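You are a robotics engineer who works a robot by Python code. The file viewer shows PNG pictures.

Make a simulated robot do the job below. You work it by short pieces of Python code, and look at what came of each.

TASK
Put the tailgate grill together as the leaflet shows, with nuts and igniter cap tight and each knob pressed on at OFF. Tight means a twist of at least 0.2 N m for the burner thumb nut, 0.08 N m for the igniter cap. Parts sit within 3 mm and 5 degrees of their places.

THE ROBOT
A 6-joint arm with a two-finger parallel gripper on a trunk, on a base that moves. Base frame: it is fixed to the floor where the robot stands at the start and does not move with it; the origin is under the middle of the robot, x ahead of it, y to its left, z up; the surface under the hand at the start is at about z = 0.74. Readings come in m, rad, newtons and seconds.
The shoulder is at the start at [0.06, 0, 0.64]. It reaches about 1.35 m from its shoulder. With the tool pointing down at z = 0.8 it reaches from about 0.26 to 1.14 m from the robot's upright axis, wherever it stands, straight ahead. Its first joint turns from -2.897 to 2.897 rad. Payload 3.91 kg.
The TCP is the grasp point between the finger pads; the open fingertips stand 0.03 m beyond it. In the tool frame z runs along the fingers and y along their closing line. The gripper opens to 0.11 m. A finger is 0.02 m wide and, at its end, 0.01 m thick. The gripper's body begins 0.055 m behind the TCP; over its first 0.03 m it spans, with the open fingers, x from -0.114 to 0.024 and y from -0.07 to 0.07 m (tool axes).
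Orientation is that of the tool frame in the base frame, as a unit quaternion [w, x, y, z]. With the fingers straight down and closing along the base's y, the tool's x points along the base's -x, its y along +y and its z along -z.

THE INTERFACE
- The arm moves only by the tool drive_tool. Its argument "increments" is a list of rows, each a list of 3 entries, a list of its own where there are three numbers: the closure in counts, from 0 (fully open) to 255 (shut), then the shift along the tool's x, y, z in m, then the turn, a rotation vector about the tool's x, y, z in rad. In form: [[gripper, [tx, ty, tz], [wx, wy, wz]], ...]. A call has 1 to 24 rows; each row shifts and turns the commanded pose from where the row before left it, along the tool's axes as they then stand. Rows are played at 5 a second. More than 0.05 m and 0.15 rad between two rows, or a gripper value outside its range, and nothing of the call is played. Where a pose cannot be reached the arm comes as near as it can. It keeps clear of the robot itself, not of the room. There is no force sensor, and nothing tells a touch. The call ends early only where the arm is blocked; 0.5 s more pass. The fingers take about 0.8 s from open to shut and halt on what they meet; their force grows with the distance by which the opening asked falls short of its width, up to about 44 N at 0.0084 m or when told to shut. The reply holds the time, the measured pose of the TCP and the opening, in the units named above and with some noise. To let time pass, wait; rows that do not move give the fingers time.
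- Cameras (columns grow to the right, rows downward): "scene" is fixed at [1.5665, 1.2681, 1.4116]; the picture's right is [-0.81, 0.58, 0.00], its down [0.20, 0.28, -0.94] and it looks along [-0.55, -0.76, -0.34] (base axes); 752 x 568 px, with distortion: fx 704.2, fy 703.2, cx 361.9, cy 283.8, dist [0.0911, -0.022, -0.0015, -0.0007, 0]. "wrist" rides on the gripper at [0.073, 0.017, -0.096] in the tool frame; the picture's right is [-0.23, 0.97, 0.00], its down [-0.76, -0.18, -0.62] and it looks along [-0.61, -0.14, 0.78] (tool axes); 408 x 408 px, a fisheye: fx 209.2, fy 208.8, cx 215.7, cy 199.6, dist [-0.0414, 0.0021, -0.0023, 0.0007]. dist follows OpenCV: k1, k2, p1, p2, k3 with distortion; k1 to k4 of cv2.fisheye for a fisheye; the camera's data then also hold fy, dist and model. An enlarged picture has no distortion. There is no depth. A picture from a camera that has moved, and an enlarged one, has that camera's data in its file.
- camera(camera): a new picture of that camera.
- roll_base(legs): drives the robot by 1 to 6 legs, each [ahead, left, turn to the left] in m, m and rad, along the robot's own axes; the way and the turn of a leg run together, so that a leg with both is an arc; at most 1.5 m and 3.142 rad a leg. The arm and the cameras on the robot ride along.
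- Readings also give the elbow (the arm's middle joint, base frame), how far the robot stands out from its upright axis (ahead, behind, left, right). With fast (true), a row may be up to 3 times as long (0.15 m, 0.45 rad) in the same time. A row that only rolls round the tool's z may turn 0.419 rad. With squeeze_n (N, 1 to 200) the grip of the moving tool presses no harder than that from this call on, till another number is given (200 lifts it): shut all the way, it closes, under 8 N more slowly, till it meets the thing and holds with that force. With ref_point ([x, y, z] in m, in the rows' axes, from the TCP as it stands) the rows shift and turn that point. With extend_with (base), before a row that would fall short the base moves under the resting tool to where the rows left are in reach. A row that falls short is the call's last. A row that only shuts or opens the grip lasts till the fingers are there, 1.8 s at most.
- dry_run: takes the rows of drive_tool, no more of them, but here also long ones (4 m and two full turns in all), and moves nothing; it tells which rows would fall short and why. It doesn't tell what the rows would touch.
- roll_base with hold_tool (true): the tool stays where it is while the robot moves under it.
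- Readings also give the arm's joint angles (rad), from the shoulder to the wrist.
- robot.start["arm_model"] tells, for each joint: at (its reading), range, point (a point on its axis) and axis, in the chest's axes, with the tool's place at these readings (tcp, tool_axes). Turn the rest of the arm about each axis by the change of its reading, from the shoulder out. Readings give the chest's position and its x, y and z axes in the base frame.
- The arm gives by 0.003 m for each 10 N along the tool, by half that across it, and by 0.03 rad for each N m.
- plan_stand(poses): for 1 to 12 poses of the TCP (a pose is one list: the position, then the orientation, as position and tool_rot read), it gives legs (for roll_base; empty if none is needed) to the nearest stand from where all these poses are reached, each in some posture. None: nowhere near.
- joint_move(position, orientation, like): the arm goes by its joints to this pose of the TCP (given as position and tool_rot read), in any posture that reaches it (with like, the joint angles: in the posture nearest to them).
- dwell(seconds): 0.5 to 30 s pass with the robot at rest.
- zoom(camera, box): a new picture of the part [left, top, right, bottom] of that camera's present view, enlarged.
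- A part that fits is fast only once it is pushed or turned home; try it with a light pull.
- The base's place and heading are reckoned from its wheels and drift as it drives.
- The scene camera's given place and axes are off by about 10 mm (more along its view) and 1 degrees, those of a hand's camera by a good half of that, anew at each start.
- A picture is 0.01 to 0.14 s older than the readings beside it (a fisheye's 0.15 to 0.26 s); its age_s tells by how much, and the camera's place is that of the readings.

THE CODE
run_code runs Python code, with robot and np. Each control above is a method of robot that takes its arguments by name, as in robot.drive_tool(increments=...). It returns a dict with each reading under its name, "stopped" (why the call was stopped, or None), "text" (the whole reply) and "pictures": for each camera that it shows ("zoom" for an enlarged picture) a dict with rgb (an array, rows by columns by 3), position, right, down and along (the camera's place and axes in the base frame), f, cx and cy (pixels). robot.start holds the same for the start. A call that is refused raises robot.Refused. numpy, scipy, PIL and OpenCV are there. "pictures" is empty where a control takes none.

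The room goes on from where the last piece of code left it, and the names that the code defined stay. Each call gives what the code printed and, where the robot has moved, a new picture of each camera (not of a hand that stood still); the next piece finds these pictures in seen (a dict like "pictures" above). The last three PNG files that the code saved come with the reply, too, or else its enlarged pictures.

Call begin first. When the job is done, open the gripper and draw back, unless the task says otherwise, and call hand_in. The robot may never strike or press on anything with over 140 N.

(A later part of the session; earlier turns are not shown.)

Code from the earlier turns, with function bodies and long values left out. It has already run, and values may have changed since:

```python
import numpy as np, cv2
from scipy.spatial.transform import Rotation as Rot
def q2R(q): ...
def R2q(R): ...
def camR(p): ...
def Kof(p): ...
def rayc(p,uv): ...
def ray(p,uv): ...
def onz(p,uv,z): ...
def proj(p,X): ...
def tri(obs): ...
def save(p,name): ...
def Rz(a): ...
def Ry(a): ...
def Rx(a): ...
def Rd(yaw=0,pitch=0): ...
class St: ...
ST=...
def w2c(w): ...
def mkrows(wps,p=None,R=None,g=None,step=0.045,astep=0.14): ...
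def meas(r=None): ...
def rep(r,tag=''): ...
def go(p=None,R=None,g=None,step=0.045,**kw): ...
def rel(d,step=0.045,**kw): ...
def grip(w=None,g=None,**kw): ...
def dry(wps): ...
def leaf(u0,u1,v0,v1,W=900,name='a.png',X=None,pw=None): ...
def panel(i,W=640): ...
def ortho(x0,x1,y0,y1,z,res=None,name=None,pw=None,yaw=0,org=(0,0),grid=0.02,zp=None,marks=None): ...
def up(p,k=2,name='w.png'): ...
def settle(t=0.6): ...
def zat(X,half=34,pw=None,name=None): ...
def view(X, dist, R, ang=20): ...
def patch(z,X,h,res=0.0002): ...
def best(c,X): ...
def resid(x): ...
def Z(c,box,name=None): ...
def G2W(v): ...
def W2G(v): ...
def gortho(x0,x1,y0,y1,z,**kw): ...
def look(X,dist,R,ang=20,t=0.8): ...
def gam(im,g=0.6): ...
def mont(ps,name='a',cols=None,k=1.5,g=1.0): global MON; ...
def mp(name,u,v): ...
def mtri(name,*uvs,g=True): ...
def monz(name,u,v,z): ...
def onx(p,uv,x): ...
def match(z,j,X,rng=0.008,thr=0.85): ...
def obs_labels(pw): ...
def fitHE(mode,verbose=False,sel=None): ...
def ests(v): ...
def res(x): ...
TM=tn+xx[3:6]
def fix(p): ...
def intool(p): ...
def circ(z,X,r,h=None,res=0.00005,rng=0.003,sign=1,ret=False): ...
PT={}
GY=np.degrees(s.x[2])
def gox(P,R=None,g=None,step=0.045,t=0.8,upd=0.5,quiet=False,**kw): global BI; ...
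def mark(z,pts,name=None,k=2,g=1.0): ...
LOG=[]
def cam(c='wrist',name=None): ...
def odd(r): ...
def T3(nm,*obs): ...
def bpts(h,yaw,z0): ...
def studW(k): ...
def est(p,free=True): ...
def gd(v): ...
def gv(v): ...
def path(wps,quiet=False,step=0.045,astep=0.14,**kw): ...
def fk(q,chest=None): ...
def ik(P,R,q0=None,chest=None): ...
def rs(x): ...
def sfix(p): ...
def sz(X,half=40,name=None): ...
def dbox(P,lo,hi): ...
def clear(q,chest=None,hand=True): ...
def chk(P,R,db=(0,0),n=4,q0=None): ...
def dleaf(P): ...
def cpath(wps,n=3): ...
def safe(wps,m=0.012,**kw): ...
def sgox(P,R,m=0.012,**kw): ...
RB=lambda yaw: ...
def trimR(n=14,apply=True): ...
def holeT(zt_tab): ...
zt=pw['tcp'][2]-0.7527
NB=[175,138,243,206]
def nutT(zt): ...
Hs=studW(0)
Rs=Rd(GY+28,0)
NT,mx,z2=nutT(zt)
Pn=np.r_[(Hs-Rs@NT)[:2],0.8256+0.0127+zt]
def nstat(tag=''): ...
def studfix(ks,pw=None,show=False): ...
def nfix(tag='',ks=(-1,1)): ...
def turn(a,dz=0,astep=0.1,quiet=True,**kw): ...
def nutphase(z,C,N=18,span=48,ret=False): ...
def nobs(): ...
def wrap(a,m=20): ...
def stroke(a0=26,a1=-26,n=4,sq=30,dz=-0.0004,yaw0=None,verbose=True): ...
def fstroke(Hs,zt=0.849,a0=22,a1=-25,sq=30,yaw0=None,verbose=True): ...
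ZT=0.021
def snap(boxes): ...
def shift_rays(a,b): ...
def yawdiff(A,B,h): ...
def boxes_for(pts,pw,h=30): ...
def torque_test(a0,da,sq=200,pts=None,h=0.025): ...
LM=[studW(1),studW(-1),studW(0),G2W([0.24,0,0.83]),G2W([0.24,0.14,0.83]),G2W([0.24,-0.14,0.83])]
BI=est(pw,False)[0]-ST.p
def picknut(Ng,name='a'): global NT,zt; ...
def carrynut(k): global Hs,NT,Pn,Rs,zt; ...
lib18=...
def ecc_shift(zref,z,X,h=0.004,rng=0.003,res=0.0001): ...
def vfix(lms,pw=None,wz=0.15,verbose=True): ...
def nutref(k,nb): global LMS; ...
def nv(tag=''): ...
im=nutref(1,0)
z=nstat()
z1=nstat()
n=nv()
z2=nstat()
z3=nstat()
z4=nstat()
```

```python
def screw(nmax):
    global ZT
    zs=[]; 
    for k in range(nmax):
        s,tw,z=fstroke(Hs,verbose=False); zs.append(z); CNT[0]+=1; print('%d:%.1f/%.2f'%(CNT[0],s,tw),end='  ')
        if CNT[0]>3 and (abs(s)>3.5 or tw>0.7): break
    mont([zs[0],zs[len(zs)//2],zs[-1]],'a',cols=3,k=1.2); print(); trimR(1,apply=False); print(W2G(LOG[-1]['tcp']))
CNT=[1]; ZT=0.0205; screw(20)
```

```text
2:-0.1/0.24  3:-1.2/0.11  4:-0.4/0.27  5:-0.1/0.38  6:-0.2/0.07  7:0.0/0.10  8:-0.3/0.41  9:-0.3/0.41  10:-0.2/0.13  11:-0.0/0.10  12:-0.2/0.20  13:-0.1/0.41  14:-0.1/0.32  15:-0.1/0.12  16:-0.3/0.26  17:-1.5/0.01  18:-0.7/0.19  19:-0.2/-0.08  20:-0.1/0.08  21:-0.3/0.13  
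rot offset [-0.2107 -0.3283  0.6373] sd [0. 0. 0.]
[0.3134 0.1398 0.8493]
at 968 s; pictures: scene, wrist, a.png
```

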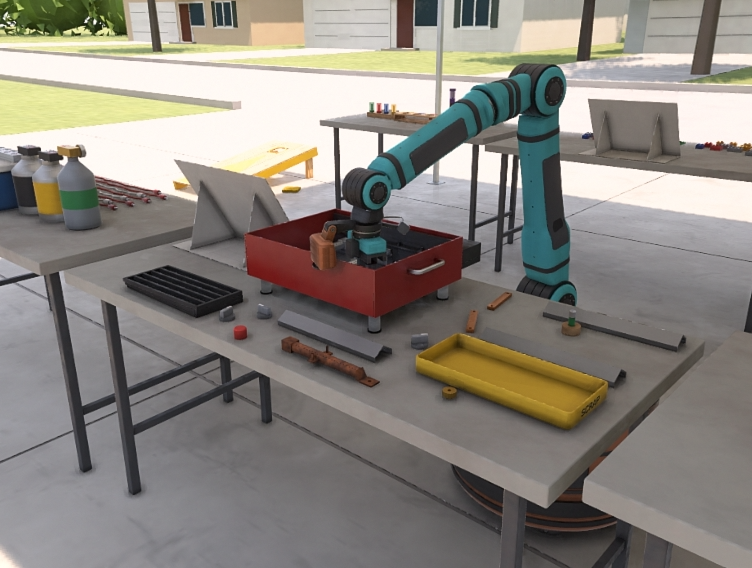

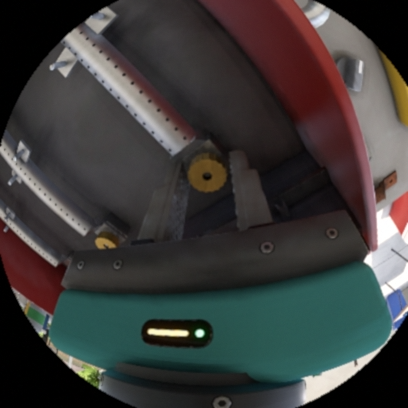

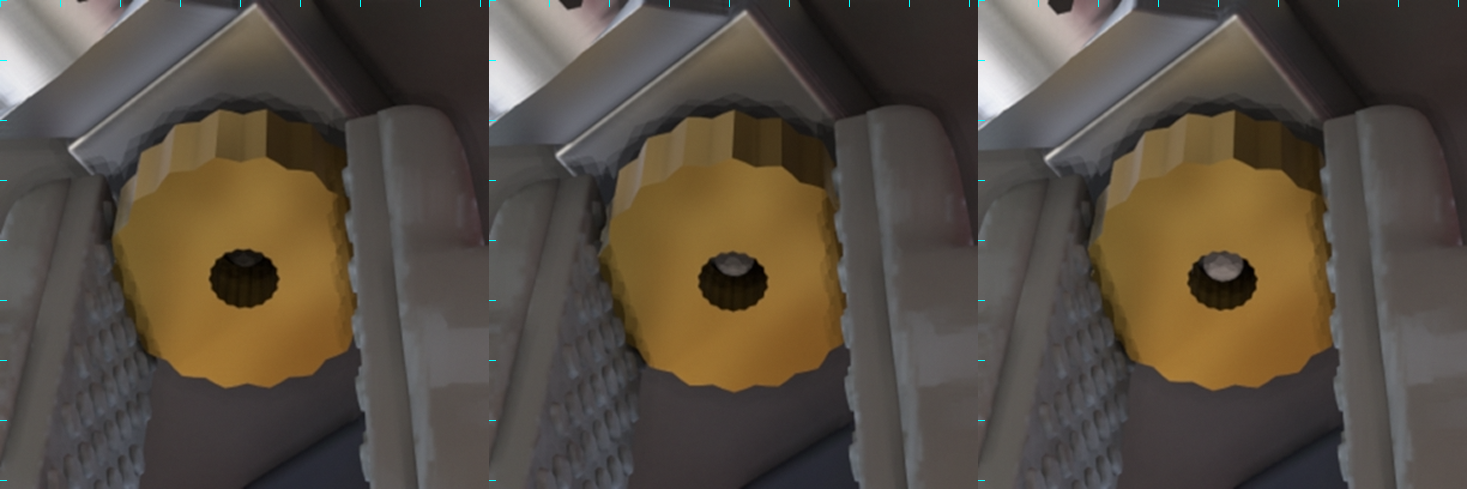

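```python
ZT=0.0215; screw(20)
```

```text
22:-0.2/0.24  23:-0.0/0.11  24:-0.3/0.28  25:0.1/0.04  26:-2.5/0.30  27:-0.0/0.17  28:-0.4/0.12  29:-0.3/0.08  30:-0.1/-0.00  31:-0.1/0.19  32:-0.5/0.24  33:-2.1/0.27  34:-2.8/0.41  35:-2.8/0.29  36:7.9/0.13  
rot offset [ 0.0728 -0.1577  1.0558] sd [0. 0. 0.]
[0.3129 0.1399 0.8492]
at 1065 s; pictures: scene, wrist, a.png
```

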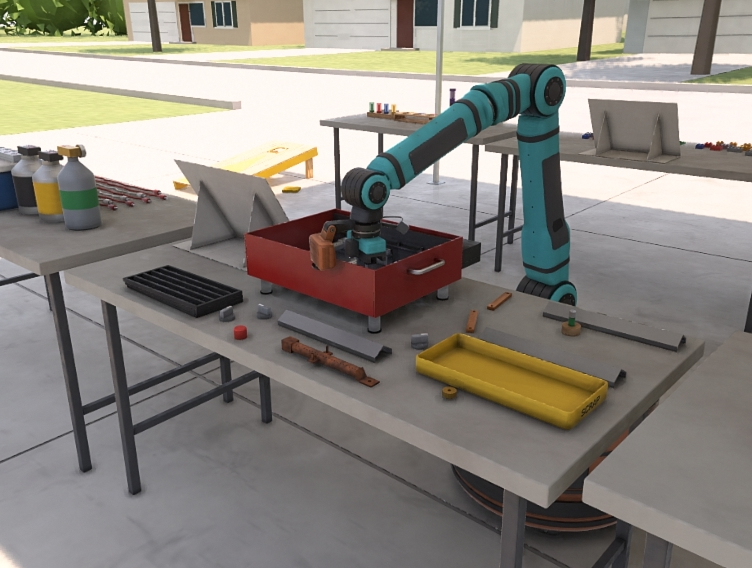

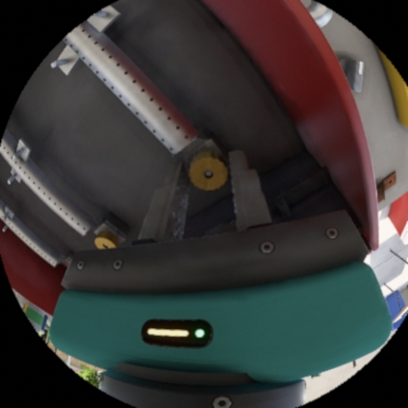

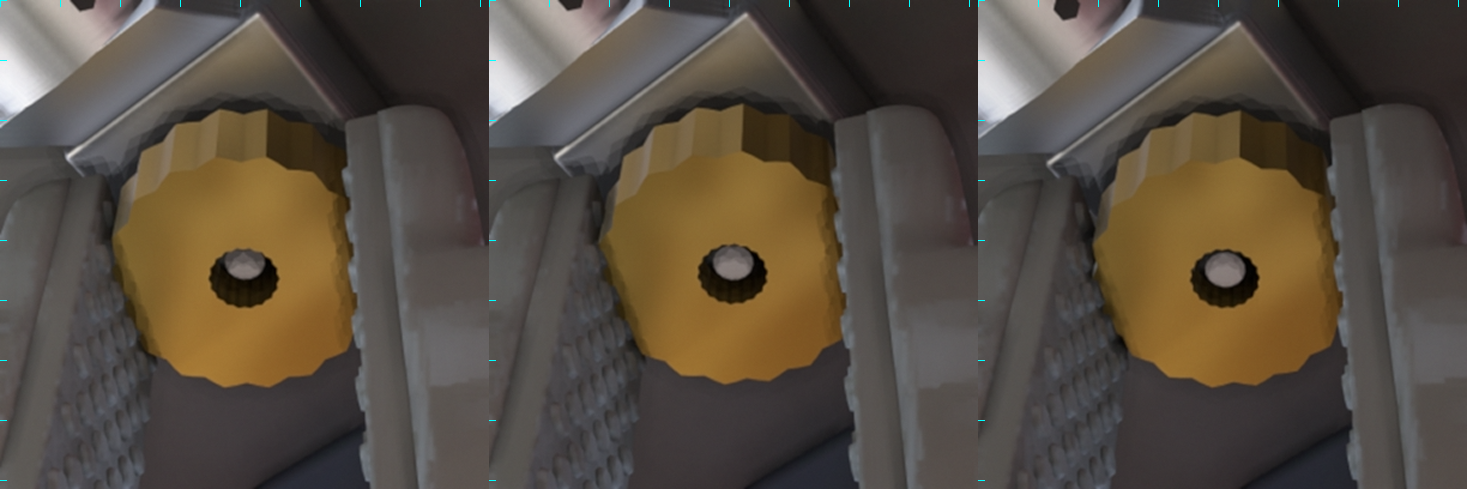

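```python
t,z=stroke(a0=22,a1=-25,n=5,dz=0,sq=200)
if t>25: t,z=stroke(a0=22,a1=-25,n=5,dz=0,sq=200)
A=torque_test(10,-8,pts=[studW(0),G2W([0.24,0.14,0.83]),G2W([0.24,0,0.83])]); mont(A+[z],'a',cols=4,k=.9)
```

```text
open C [ 0.5  -0.15] grip slip -0.2 tw 1.12 w 0.0243 -9.3/0.74 -7.3/1.54 -0.6/1.38 -0.6/1.56 -0.4/1.59 w 0.0233 => nut turned 29 tcp z 0.8494
open C [-0.15 -0.35] grip slip 0.5 tw 0.99 w 0.0230 -2.1/1.71 -3.3/1.75 -7.9/1.39 -7.9/1.78 -9.8/1.21 w 0.0246 => nut turned 16 tcp z 0.8490
a0 10 da -8 slip -5.4 w 0.0233 release turn now -1.915 (1.11 Nm) after 1 s -1.084 (0.63 Nm) (array([ 0.1394, -0.7059]), np.float64(0.020250535269380338), 39) 2
at 1096 s; pictures: scene, wrist, a.png
```

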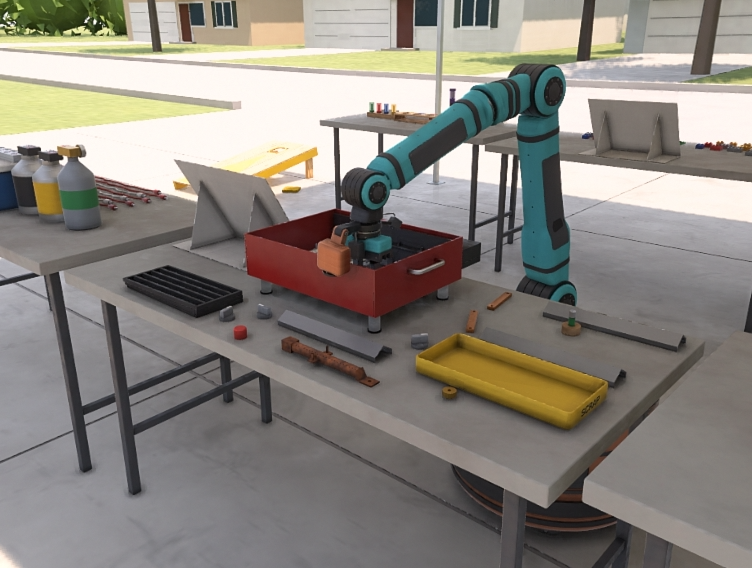

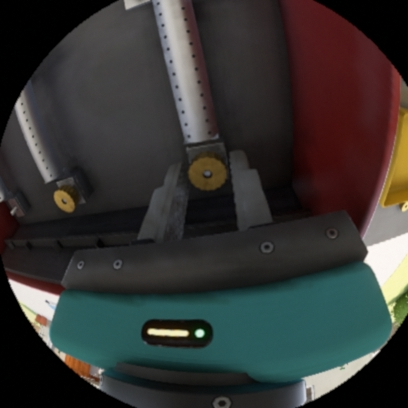

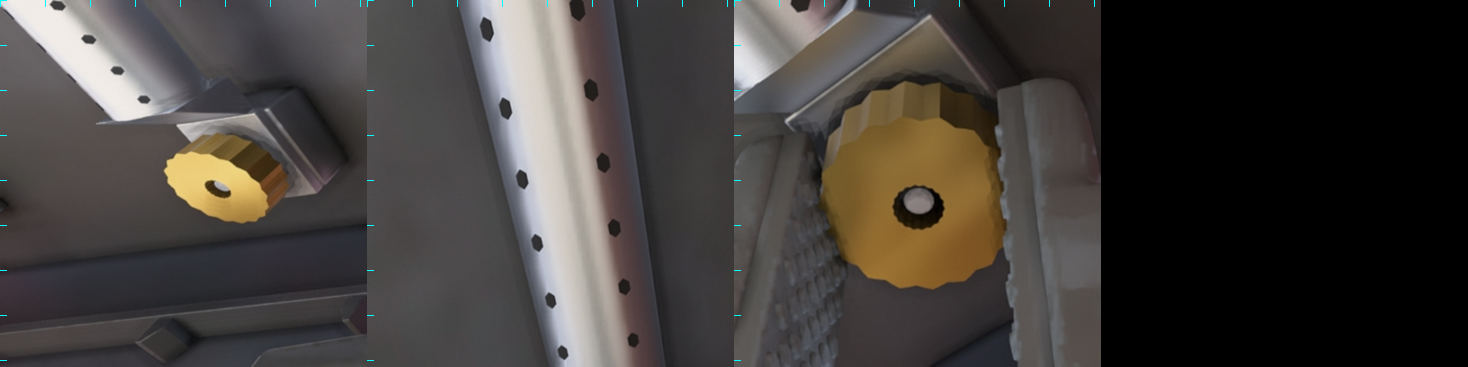

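```python
rel([0,0,0.13],step=0.025,quiet=True); settle(); pw=cam(); trimR(1); BI=est(pw,False)[0]-ST.p; print(BI)
Y=picknut((0.4712,0.4842)); trimR(3)
```

```text
rot offset [-0.0272  0.0889  1.1036] sd [0. 0. 0.]
[-0.0013 -0.0005  0.0068]
clearance [(0.09, 'upper/table'), (0.113, 'upper/panel'), (0.159, 'body/box')] q [-0.5   0.38  0.    1.21  0.    1.55  0.27]
clearance [(0.087, 'upper/table'), (0.109, 'upper/panel'), (0.163, 'upper/box')] q [-0.5   0.4   0.    1.45  0.    1.29  0.27]
t=1103 G [0.4713 0.484  0.8627] err mm (G) [ 0.1 -0.2  2.7] rot [ 0.02 -0.13  0.15] w 0.0376
[0.4728 0.4841 0.7527] 0.7529535545770759
t=1105 G [0.4746 0.4834 0.8099] err mm (G) [ 1.8 -0.8 -0.1] rot [-0.03 -0.11  0.14] w 0.0376
[0.4723 0.4838 0.7527] 0.8630040057932474
t=1107 G [0.4721 0.4835 0.774 ] err mm (G) [-0.2 -0.3 -0.5] rot [-0.   -0.12  0.16] w 0.0376
[0.4727 0.484  0.7527] 0.843200333175278
rot offset [ 0.0219 -0.1183  0.1497] sd [0.0216 0.0026 0.0063]
at 1107 s; pictures: scene, wrist, a.png
```

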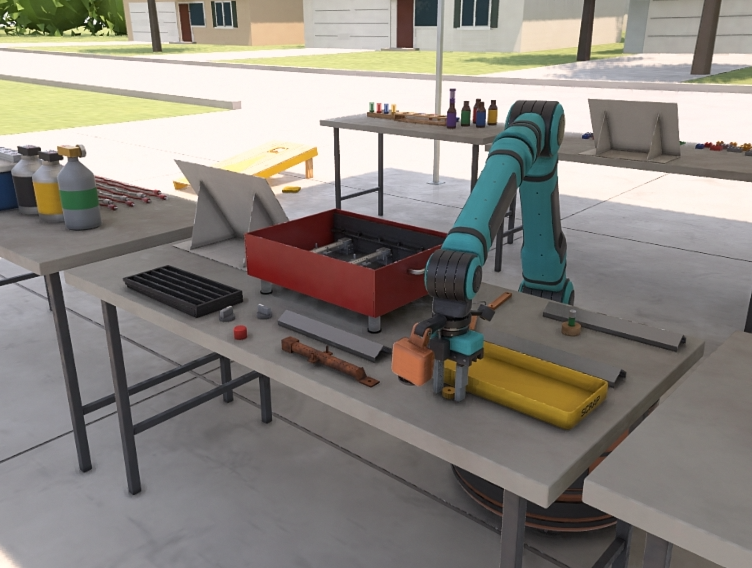

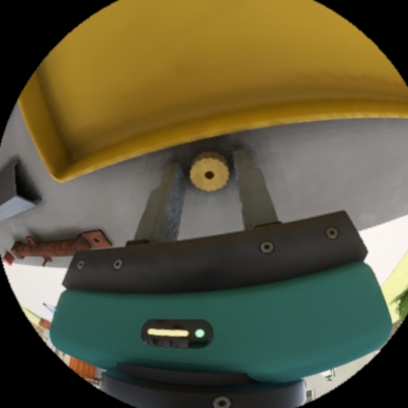

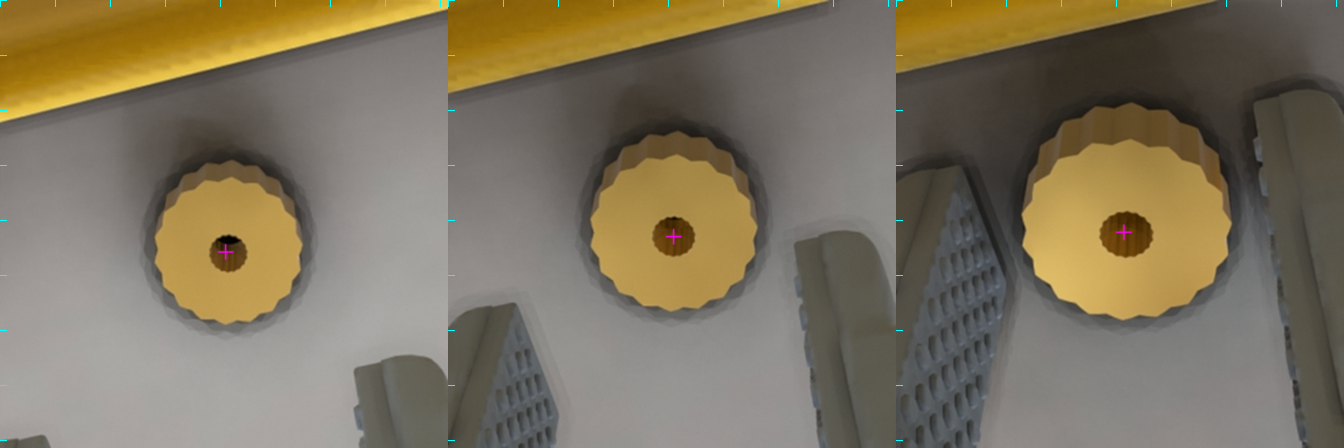

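```python
def carrynut(k):
    global NT,zt,Hs,Pn,Rs
    grip(g=255,squeeze_n=30,quiet=True); settle(); pw=cam(); zt=pw['tcp'][2]-0.7527
    NT,mx,z1=nutT(zt); print(NT,mx,ST.last['gripper_width'])
    rel([0,0,0.03],step=0.01,quiet=True)
    Hs=PT['stud',k].copy(); Hs[2]=0.8256; Rs=Rd(GY+22,0)
    safe([(np.r_[ST.p[:2],0.98],None),(np.r_[Hs[:2],0.98]-BI,Rs)],quiet=True)
    settle(); NT,mx,z2=nutT(zt); print(NT,mx)
    Pn=np.r_[(Hs-Rs@NT)[:2],0.8256+0.0127+zt]
    gox(Pn+[0,0,0.07],Rs,step=0.025,upd=0.7)
carrynut(-1); chk(Pn,Rs,n=7)
im=nutref(-1,0)
pw=gox(Pn+[0,0,0.008],Rs,step=0.012,upd=0.3); n=nv()
rel(np.r_[(Hs-n)[:2]*.7,-0.006],step=0.003,quiet=True); settle(); n=nv(); mont([im,nstat()],'a',k=1.3)
```

```text
[-0.0005 -0.0003  0.0216] 0.816301539373505 0.0239
clearance [(0.085, 'upper/table'), (0.107, 'upper/panel'), (0.129, 'body/leaf')] q [ 0.35  0.26  0.    1.43 -0.    1.45 -0.96]
[-0.0006 -0.0003  0.0216] 0.7724835678570675
t=1117 G [ 0.3114 -0.1402  0.9287] err mm (G) [-1.6 -0.2 -1.2] rot [ 0.23 -0.33  0.03] w 0.0239
[ 0.35  0.29  0.    1.61 -0.    1.25 -0.96] e0.000 [(0.015, 'body/box'), (0.018, 'neck/box'), (0.045, 'cam/box'), (0.113, 'wrist/leaf'), (0.114, 'upper/table'), (0.115, 'wrist/box'), (0.118, 'fore/box')]
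stud seen [-0.4   0.25  0.  ]
t=1121 G [ 0.3125 -0.1393  0.8685] err mm (G) [-0.5  0.8  0.6] rot [ 0.25 -0.27 -0.07] w 0.0239
  lm [([-1.03, 0.17], 0.96), ([-0.84, 0.17], 0.97), ([-0.37, 1.06], 1)]
 nut-stud [0.7  0.52] underside 0.8335 cmd underside 0.8338
  lm [([-1.27, 0.18], 0.95), ([-0.97, 0.21], 0.95), ([-0.59, 0.55], 1)]
 nut-stud [ 0.72 -0.08] underside 0.8272 cmd underside 0.8278
 nut-stud xy [-0.23  0.15] underside z 0.8272 lag [ 0.34  0.21 -0.55] in hand [0. 0.] rot [ 0.25 -0.18 -0.09] w 0.0239
at 1123 s; pictures: scene, wrist, a.png
```

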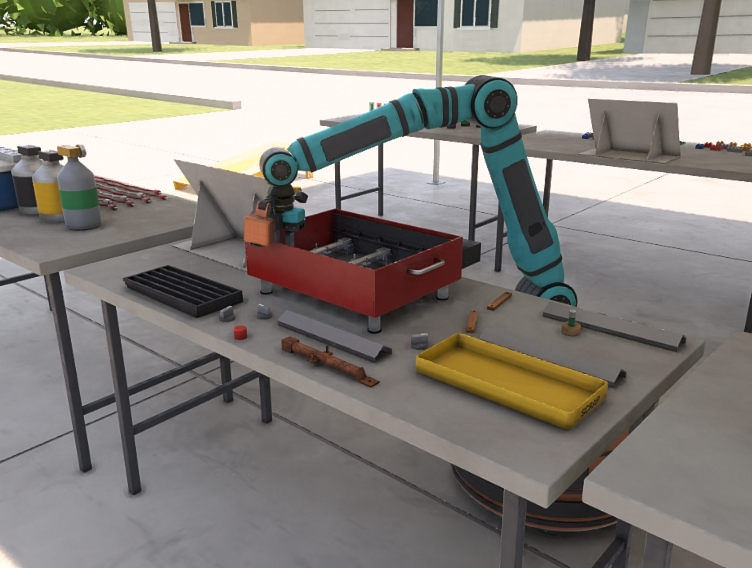

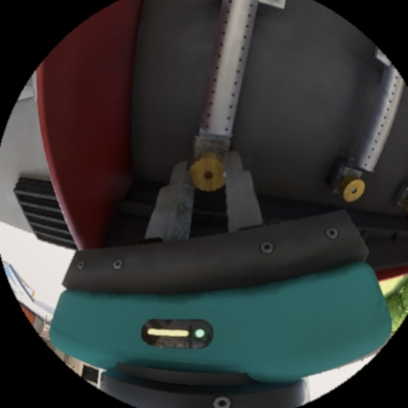

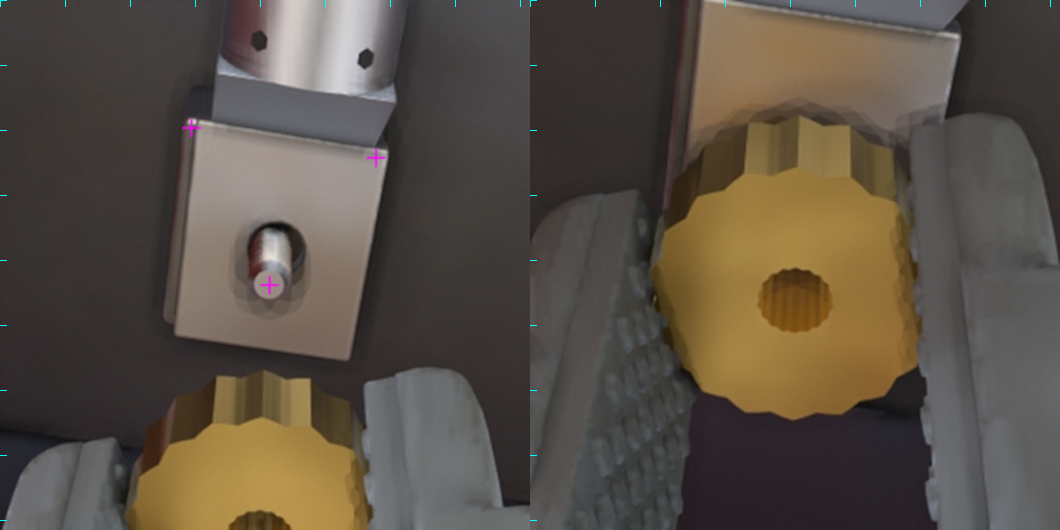

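```python
rel(np.r_[(Hs-n)[:2]*0.8,0],quiet=True); settle(); n=nv()
rel([0,0,-0.0045],step=0.0015,quiet=True); settle(); n=nv(); z=nstat(); mont([z],'a',k=1.0)
```

```text
lm [([-1.7, 0.08], 0.95), ([-1.38, -0.0], 0.94), ([-1.06, -0.16], 1)]
 nut-stud [0.13 0.44] underside 0.8273 cmd underside 0.8278
  lm [([-1.18, 0.46], 0.93), ([-0.94, 0.31], 0.89), ([-0.89, 0.16], 1)]
 nut-stud [ 0.2  -0.05] underside 0.8225 cmd underside 0.8233
 nut-stud xy [-0.53  0.46] underside z 0.8219 lag [ 0.59  0.47 -1.4 ] in hand [0.05 0.  ] rot [ 0.22 -0.24  0.02] w 0.0239
at 1125 s; pictures: scene, wrist, a.png
```

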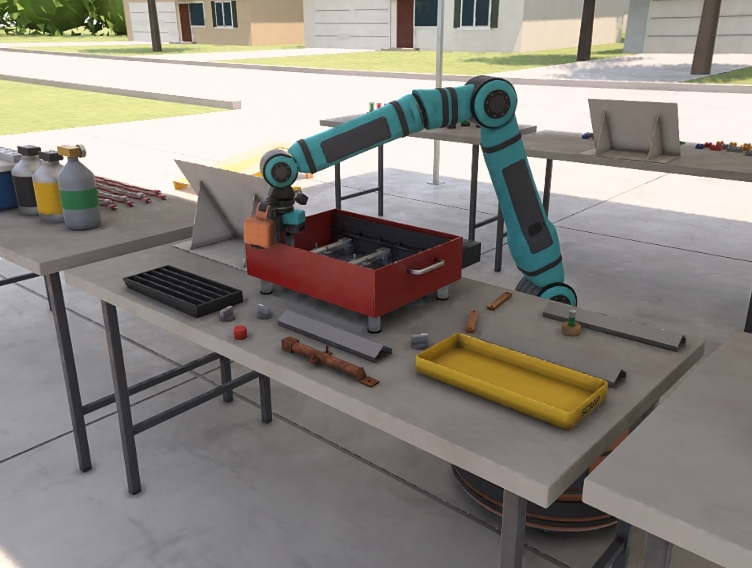

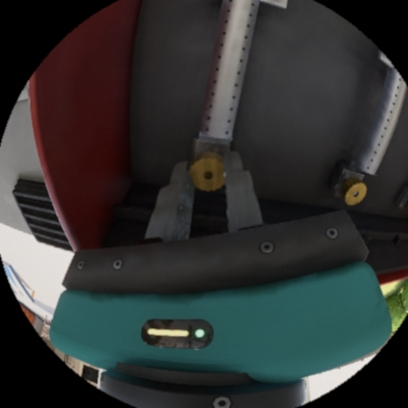

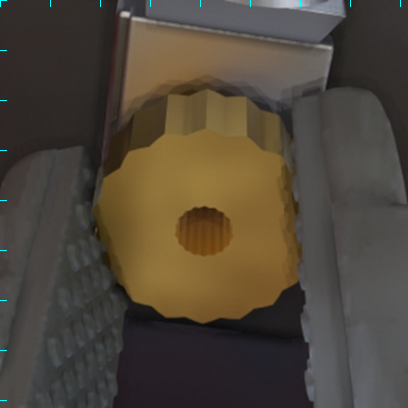

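```python
rel([0,0,-0.006],step=0.001,quiet=True); settle(); n=nv(); z2=nstat()
turn(-46,astep=0.08); settle(); z3=nstat(); grip(0.032,quiet=True); settle(); z4=nstat()
mont([z2,z3,z4],'b',cols=3,k=1.0)
CNT=[1]; ZT=0.0205; screw(20)
```

```text
lm [([-1.07, -0.18], 0.92), ([-0.82, -0.35], 0.5), ([-0.56, -0.64], 1)]
 nut-stud [-0.09 -0.32] underside 0.8177 cmd underside 0.8173
 nut-stud xy [-0.56 -0.85] underside z 0.8174 lag [ 0.58 -0.86  0.08] in hand [-0.8  -0.05] rot [ 0.25 -0.19 -0.02] w 0.0232
 nut-stud xy [-1.45 -1.11] underside z 0.8176 lag [-0.07 -0.64  0.28] in hand [1.8 1. ] rot [ 0.11 -0.22  0.2 ] w 0.0232
 nut-stud xy [-0.84 -0.82] underside z 0.8171 lag [ 0.54 -0.39 -0.16] in hand [1.55 1.3 ] rot [ 0.2  -0.2   0.13] w 0.0324
2:-4.3/0.07  3:-7.4/0.09  4:0.2/0.19  <string>:7: RuntimeWarning: divide by zero encountered in divide
5:-2.5/0.07  6:-1.6/0.05  7:-5.0/0.17  
rot offset [-0.0715 -0.2564  0.1759] sd [0. 0. 0.]
[ 0.3137 -0.1406  0.8494]
at 1171 s; pictures: scene, wrist, b.png, a.png
```

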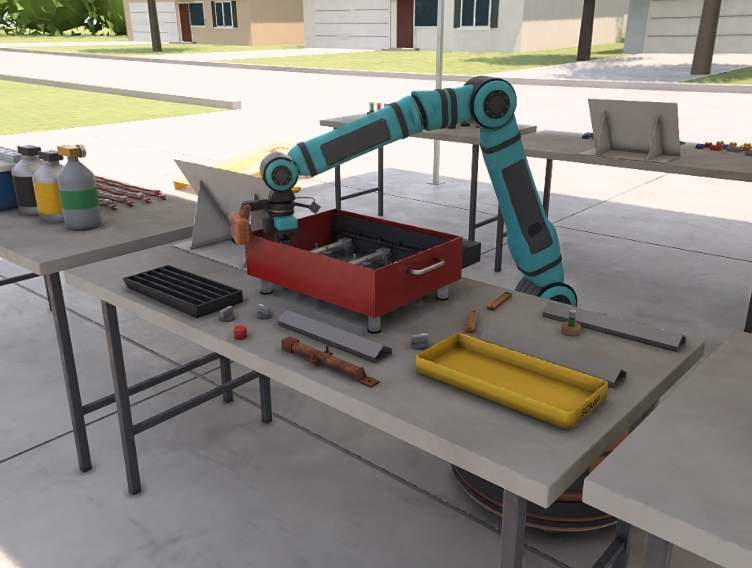

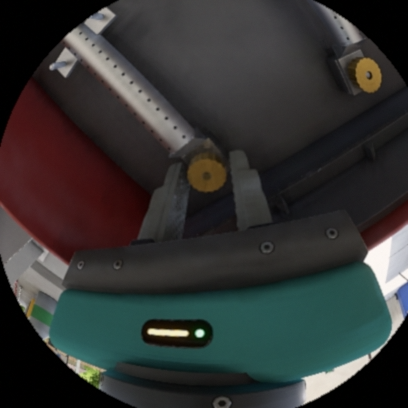

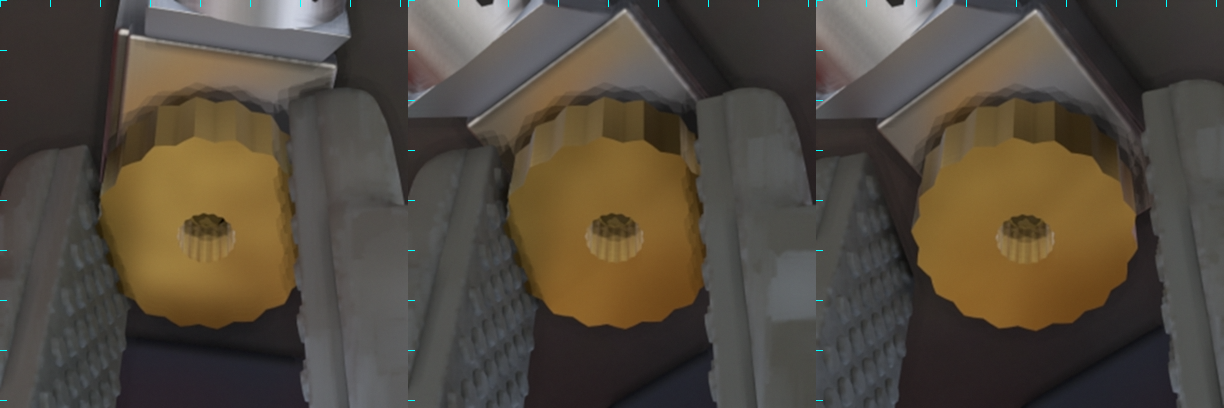

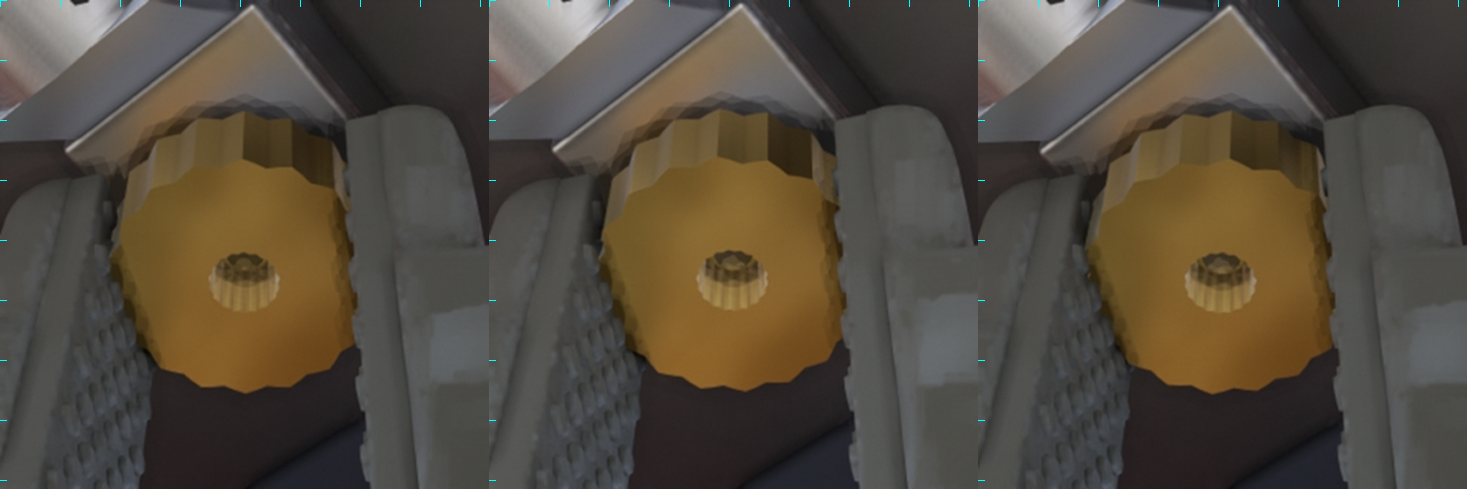

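```python
def nutfit(z,zt_,span=55):
    C=np.array([-0.0005,-0.0002,zt_]); ph=np.radians(np.arange(180-span,180+span,0.5)); rr=np.arange(0.0095,0.0175,0.00004)
    for it in range(3):
        P=np.stack([C[0]+np.outer(np.cos(ph),rr),C[1]+np.outer(np.sin(ph),rr),np.full((len(ph),len(rr)),C[2])],-1)
        m=proj(z,P.reshape(-1,3)).reshape(len(ph),len(rr),2).astype(np.float32); im=cv2.remap(z['rgb'],m[...,0],m[...,1],cv2.INTER_LINEAR).astype(np.float32)
        y=im[...,0]-im[...,2]; y=np.clip(y/y[:,:15].mean(1,keepdims=True),0,1); r=rr[0]+np.argmax(y<0.55,1)*0.00004
        A=np.c_[np.cos(ph),np.sin(ph),np.cos(18*ph),np.sin(18*ph)]; c=np.linalg.lstsq(A,r-0.0131,rcond=None)[0]; C[:2]+=c[:2]
    return C,np.degrees(np.arctan2(c[3],c[2]))/18%20
def nobs():
    pw=cam(); z=intool(Z('wrist',NB)); C,ph=nutfit(z,ZT)
    tw=np.degrees(Rot.from_matrix(pw['R']@ST.R.T).as_rotvec()[2]); return ph,tw,C,z,pw
for z in MON['a'][0]+MON['b'][0]: print(nutfit(z,0.0205))
screw(18)
```

```text
(array([-0.0005, -0.0006,  0.0205]), np.float64(13.31904568392479))
(array([-0.0003, -0.0007,  0.0205]), np.float64(6.253357633207078))
(array([-0.0006, -0.0007,  0.0205]), np.float64(17.215484021156694))
(array([-0.0006, -0.0004,  0.0205]), np.float64(5.43504872893333))
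(array([-0.0007, -0.0005,  0.0205]), np.float64(5.167282755917854))
(array([-0.0011,  0.0001,  0.0205]), np.float64(7.875198424685199))
8:-0.0/-0.16  9:-0.2/0.25  10:-0.3/0.06  11:-0.2/0.02  12:-0.1/-0.08  13:-0.3/-0.08  14:-0.2/0.05  15:-0.2/-0.13  16:-0.2/0.17  17:-0.2/-0.21  18:-0.4/0.18  19:-0.2/0.04  20:-0.1/-0.15  21:-0.2/0.11  22:-4.0/-0.09  
rot offset [-0.034  -0.2069  0.413 ] sd [0. 0. 0.]
[ 0.3139 -0.1405  0.8494]
at 1269 s; pictures: scene, wrist, a.png
```

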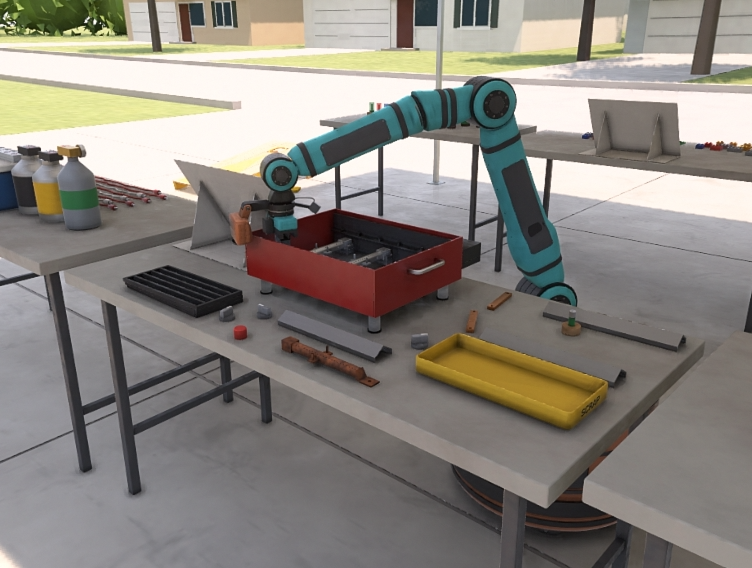

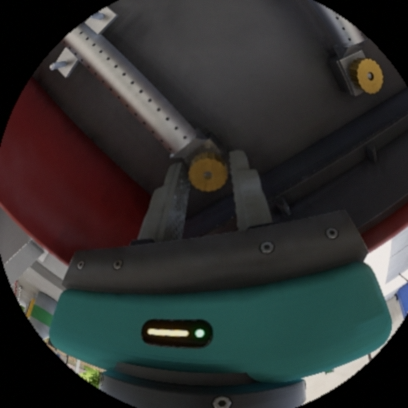

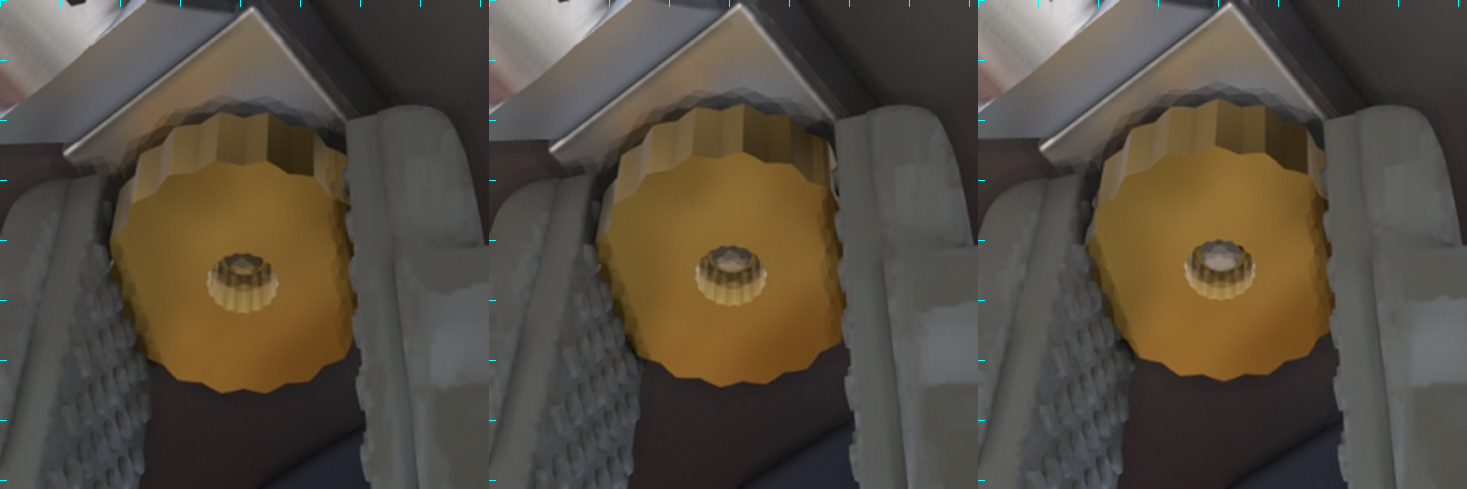

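```python
ZT=0.0215; screw(18)
```

```text
23:-0.3/0.21  24:-0.1/0.03  25:-0.3/0.03  26:-0.2/0.06  27:-1.3/0.15  28:-0.1/0.22  29:-0.0/0.20  30:-0.2/0.10  31:-0.2/0.11  32:-0.2/0.15  33:-4.2/0.53  
rot offset [ 0.2615 -0.0459  1.2781] sd [0. 0. 0.]
[ 0.313  -0.1406  0.8491]
at 1340 s; pictures: scene, wrist, a.png
```

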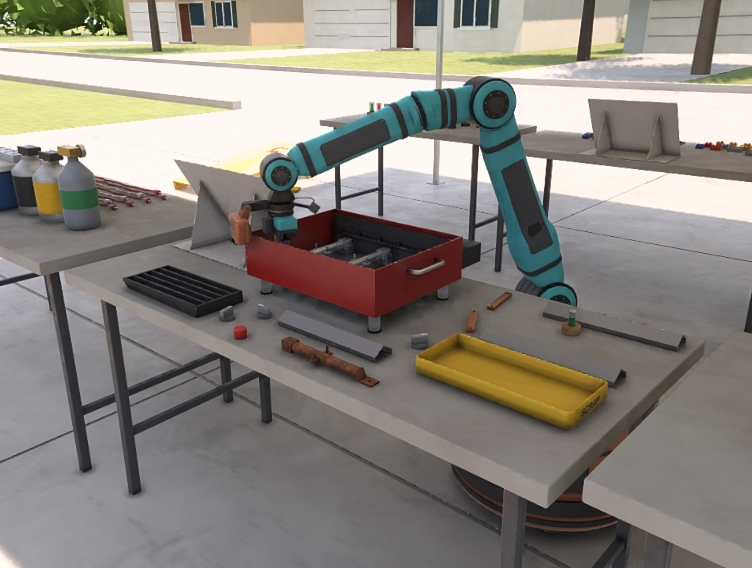

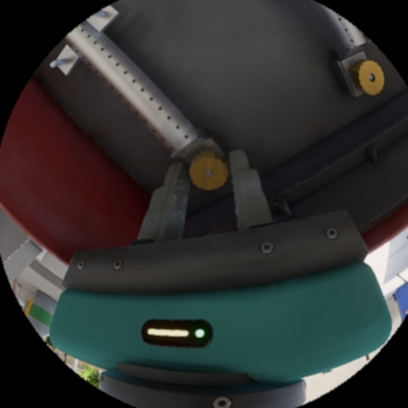

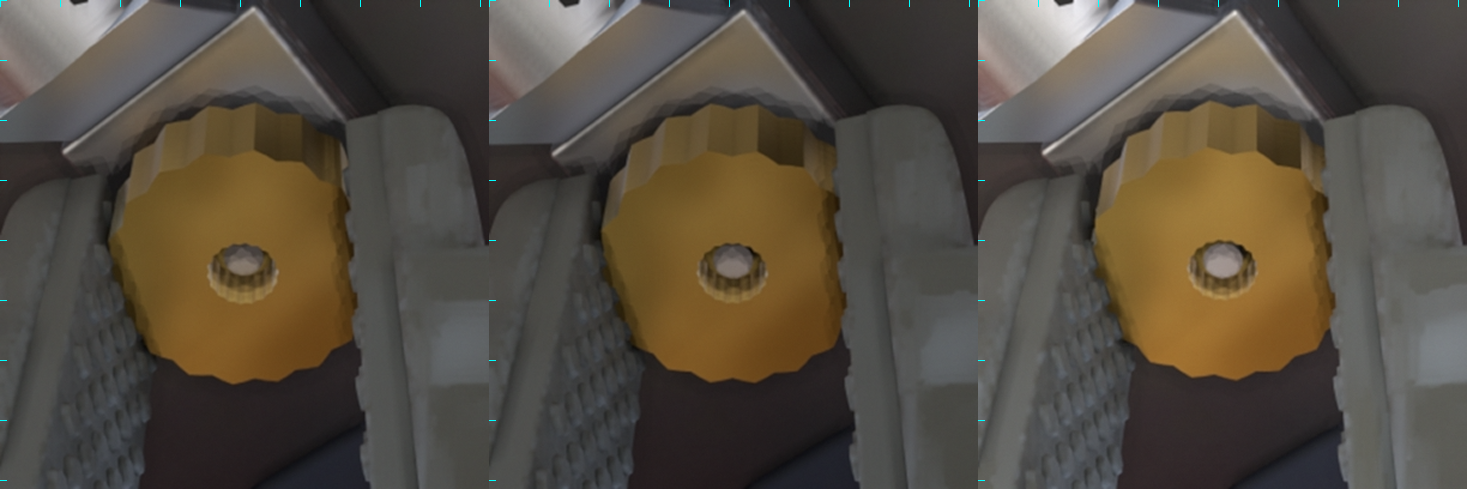

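```python
for k in range(5):
    t,z=stroke(a0=22,a1=-25,n=5,dz=0,sq=200)
    if t<30: break
A=torque_test(10,-8,pts=[studW(0),G2W([0.24,-0.14,0.83]),G2W([0.24,0,0.83])]); mont(A+[z],'a',cols=4,k=.9)
```

```text
open C [0.07 0.54] grip slip -0.1 tw 0.77 w 0.0232 -1.8/1.28 -0.4/1.07 -0.2/1.35 -0.2/1.07 -0.2/1.07 w 0.0226 => nut turned 44 tcp z 0.8489
open C [0.44 1.24] grip slip -0.7 tw 1.00 w 0.0233 -1.6/1.20 -0.3/1.38 -0.3/1.10 -0.1/1.26 -0.1/1.46 w 0.0230 => nut turned 44 tcp z 0.8489
open C [0.86 0.93] grip slip -1.6 tw 0.99 w 0.0229 -1.4/1.51 -0.4/1.48 -0.2/1.38 -0.5/1.35 -0.2/1.70 w 0.0234 => nut turned 43 tcp z 0.8492
open C [0.35 0.79] grip slip -2.5 tw 0.85 w 0.0232 -1.3/1.65 -0.6/1.64 -6.2/1.33 -9.2/1.70 -9.4/1.37 w 0.0246 => nut turned 18 tcp z 0.8492
a0 10 da -8 slip -7.6 w 0.023 release turn now -1.746 (1.02 Nm) after 1 s -1.020 (0.59 Nm) (array([-0.3153,  0.2904]), np.float64(0.04499146338135529), 36) 2
at 1393 s; pictures: scene, wrist, a.png
```

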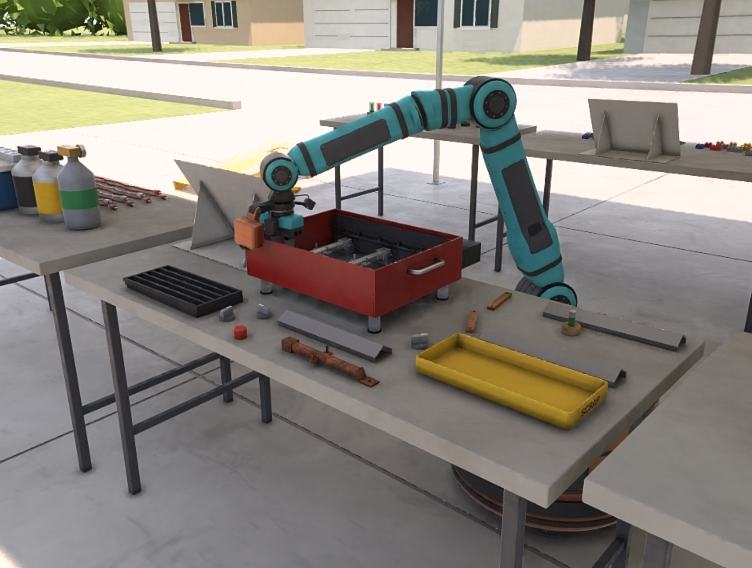

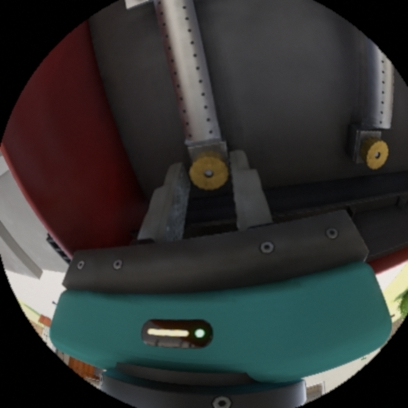

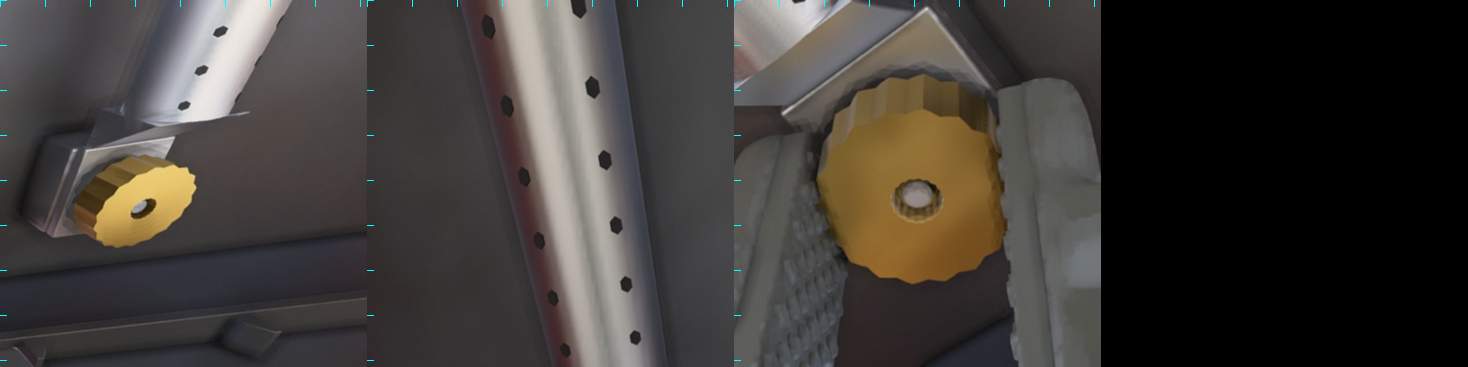

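```python
rel([0,0,0.08],step=0.025,quiet=True); settle(); pw=cam(); trimR(1); BI=est(pw,False)[0]-ST.p
Hs=PT['stud',0].copy(); Hs[2]=0.8256
gox(np.r_[Hs[:2],0.93],Rd(GY+10,0),g=w2c(0.034)); gox(np.r_[Hs[:2],0.87],Rd(GY+10,0),step=0.02); gox(np.r_[Hs[:2],0.849],Rd(GY+10,0),step=0.006,upd=0.3)
t,z=stroke(a0=22,a1=-25,n=5,dz=0,sq=200)
A=torque_test(10,-8,pts=[LM[i] for i in (0,1,3)])
rel([0,0,0.09],step=0.025,quiet=True); grip(g=0,quiet=True)
PO={}; ims=[]
for P,R in [(G2W([0.23,0.06,0.94]),Rd(GY,0)),(G2W([0.23,-0.08,0.94]),Rd(GY,0)),(G2W([0.16,0.0,0.96]),Rd(GY+90,0)),(G2W([0.20,0.0,0.96]),Rd(GY-90,0))]:
    pw=gox(P,R)
    for yy in (0.1193,0.0207,-0.0207,-0.1193):
        X=G2W([0.179,yy,0.839]); u,v=proj(pw,X)
        if np.hypot(u-215,v-200)>185 or v>200: continue
        z=zat(X,34,pw); PO.setdefault(yy,[]).append(z); ims.append(gortho(0.171,0.187,yy-.008,yy+.008,0.839,zp=z,pw=pw,res=0.00005,grid=0.004)[:318,:318])
while len(ims)%4: ims.append(ims[0]*0)
save(np.vstack([np.hstack(ims[i:i+4]) for i in range(0,len(ims),4)]),'a.png')
```

```text
rot offset [-0.054  -0.3198  1.0862] sd [0. 0. 0.]
t=1397 G [0.3121 0.0001 0.9308] err mm (G) [-1.2  0.2  0.8] rot [-0.03  0.12 -0.14] w 0.0344
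t=1399 G [0.3139 0.0007 0.871 ] err mm (G) [0.6 0.8 1. ] rot [ 0.01  0.16 -0.21] w 0.0344
t=1402 G [ 0.3126 -0.0005  0.849 ] err mm (G) [-0.8 -0.4 -0. ] rot [-0.02  0.1  -0.18] w 0.0344
open C [-0.02 -0.08] grip slip -0.0 tw -0.17 w 0.0245 -10.4/-0.18 -8.2/0.22 -5.8/0.66 -1.2/0.37 -6.6/0.77 w 0.0244 => nut turned 15 tcp z 0.8488
a0 10 da -8 slip -8.6 w 0.024 release turn now -0.564 (0.33 Nm) after 1 s -0.028 (0.02 Nm) (array([0.6367, 0.7104]), np.float64(0.033162661037201314), 60) 3
t=1423 G [0.2303 0.0595 0.9402] err mm (G) [ 0.3 -0.5  0.2] rot [0.18 0.21 0.08] w 0.1099
t=1425 G [ 0.2299 -0.0801  0.9389] err mm (G) [-0.1 -0.1 -1.1] rot [0.23 0.17 0.12] w 0.1099
t=1429 G [0.1594 0.0006 0.9598] err mm (G) [-0.6  0.6 -0.2] rot [-0.03 -0.09 -0.33] w 0.1099
t=1435 G [ 0.1999 -0.0011  0.9595] err mm (G) [-0.1 -1.1 -0.5] rot [ 0.25  0.01 -0.03] w 0.1099
at 1435 s; pictures: scene, wrist, a.png
```

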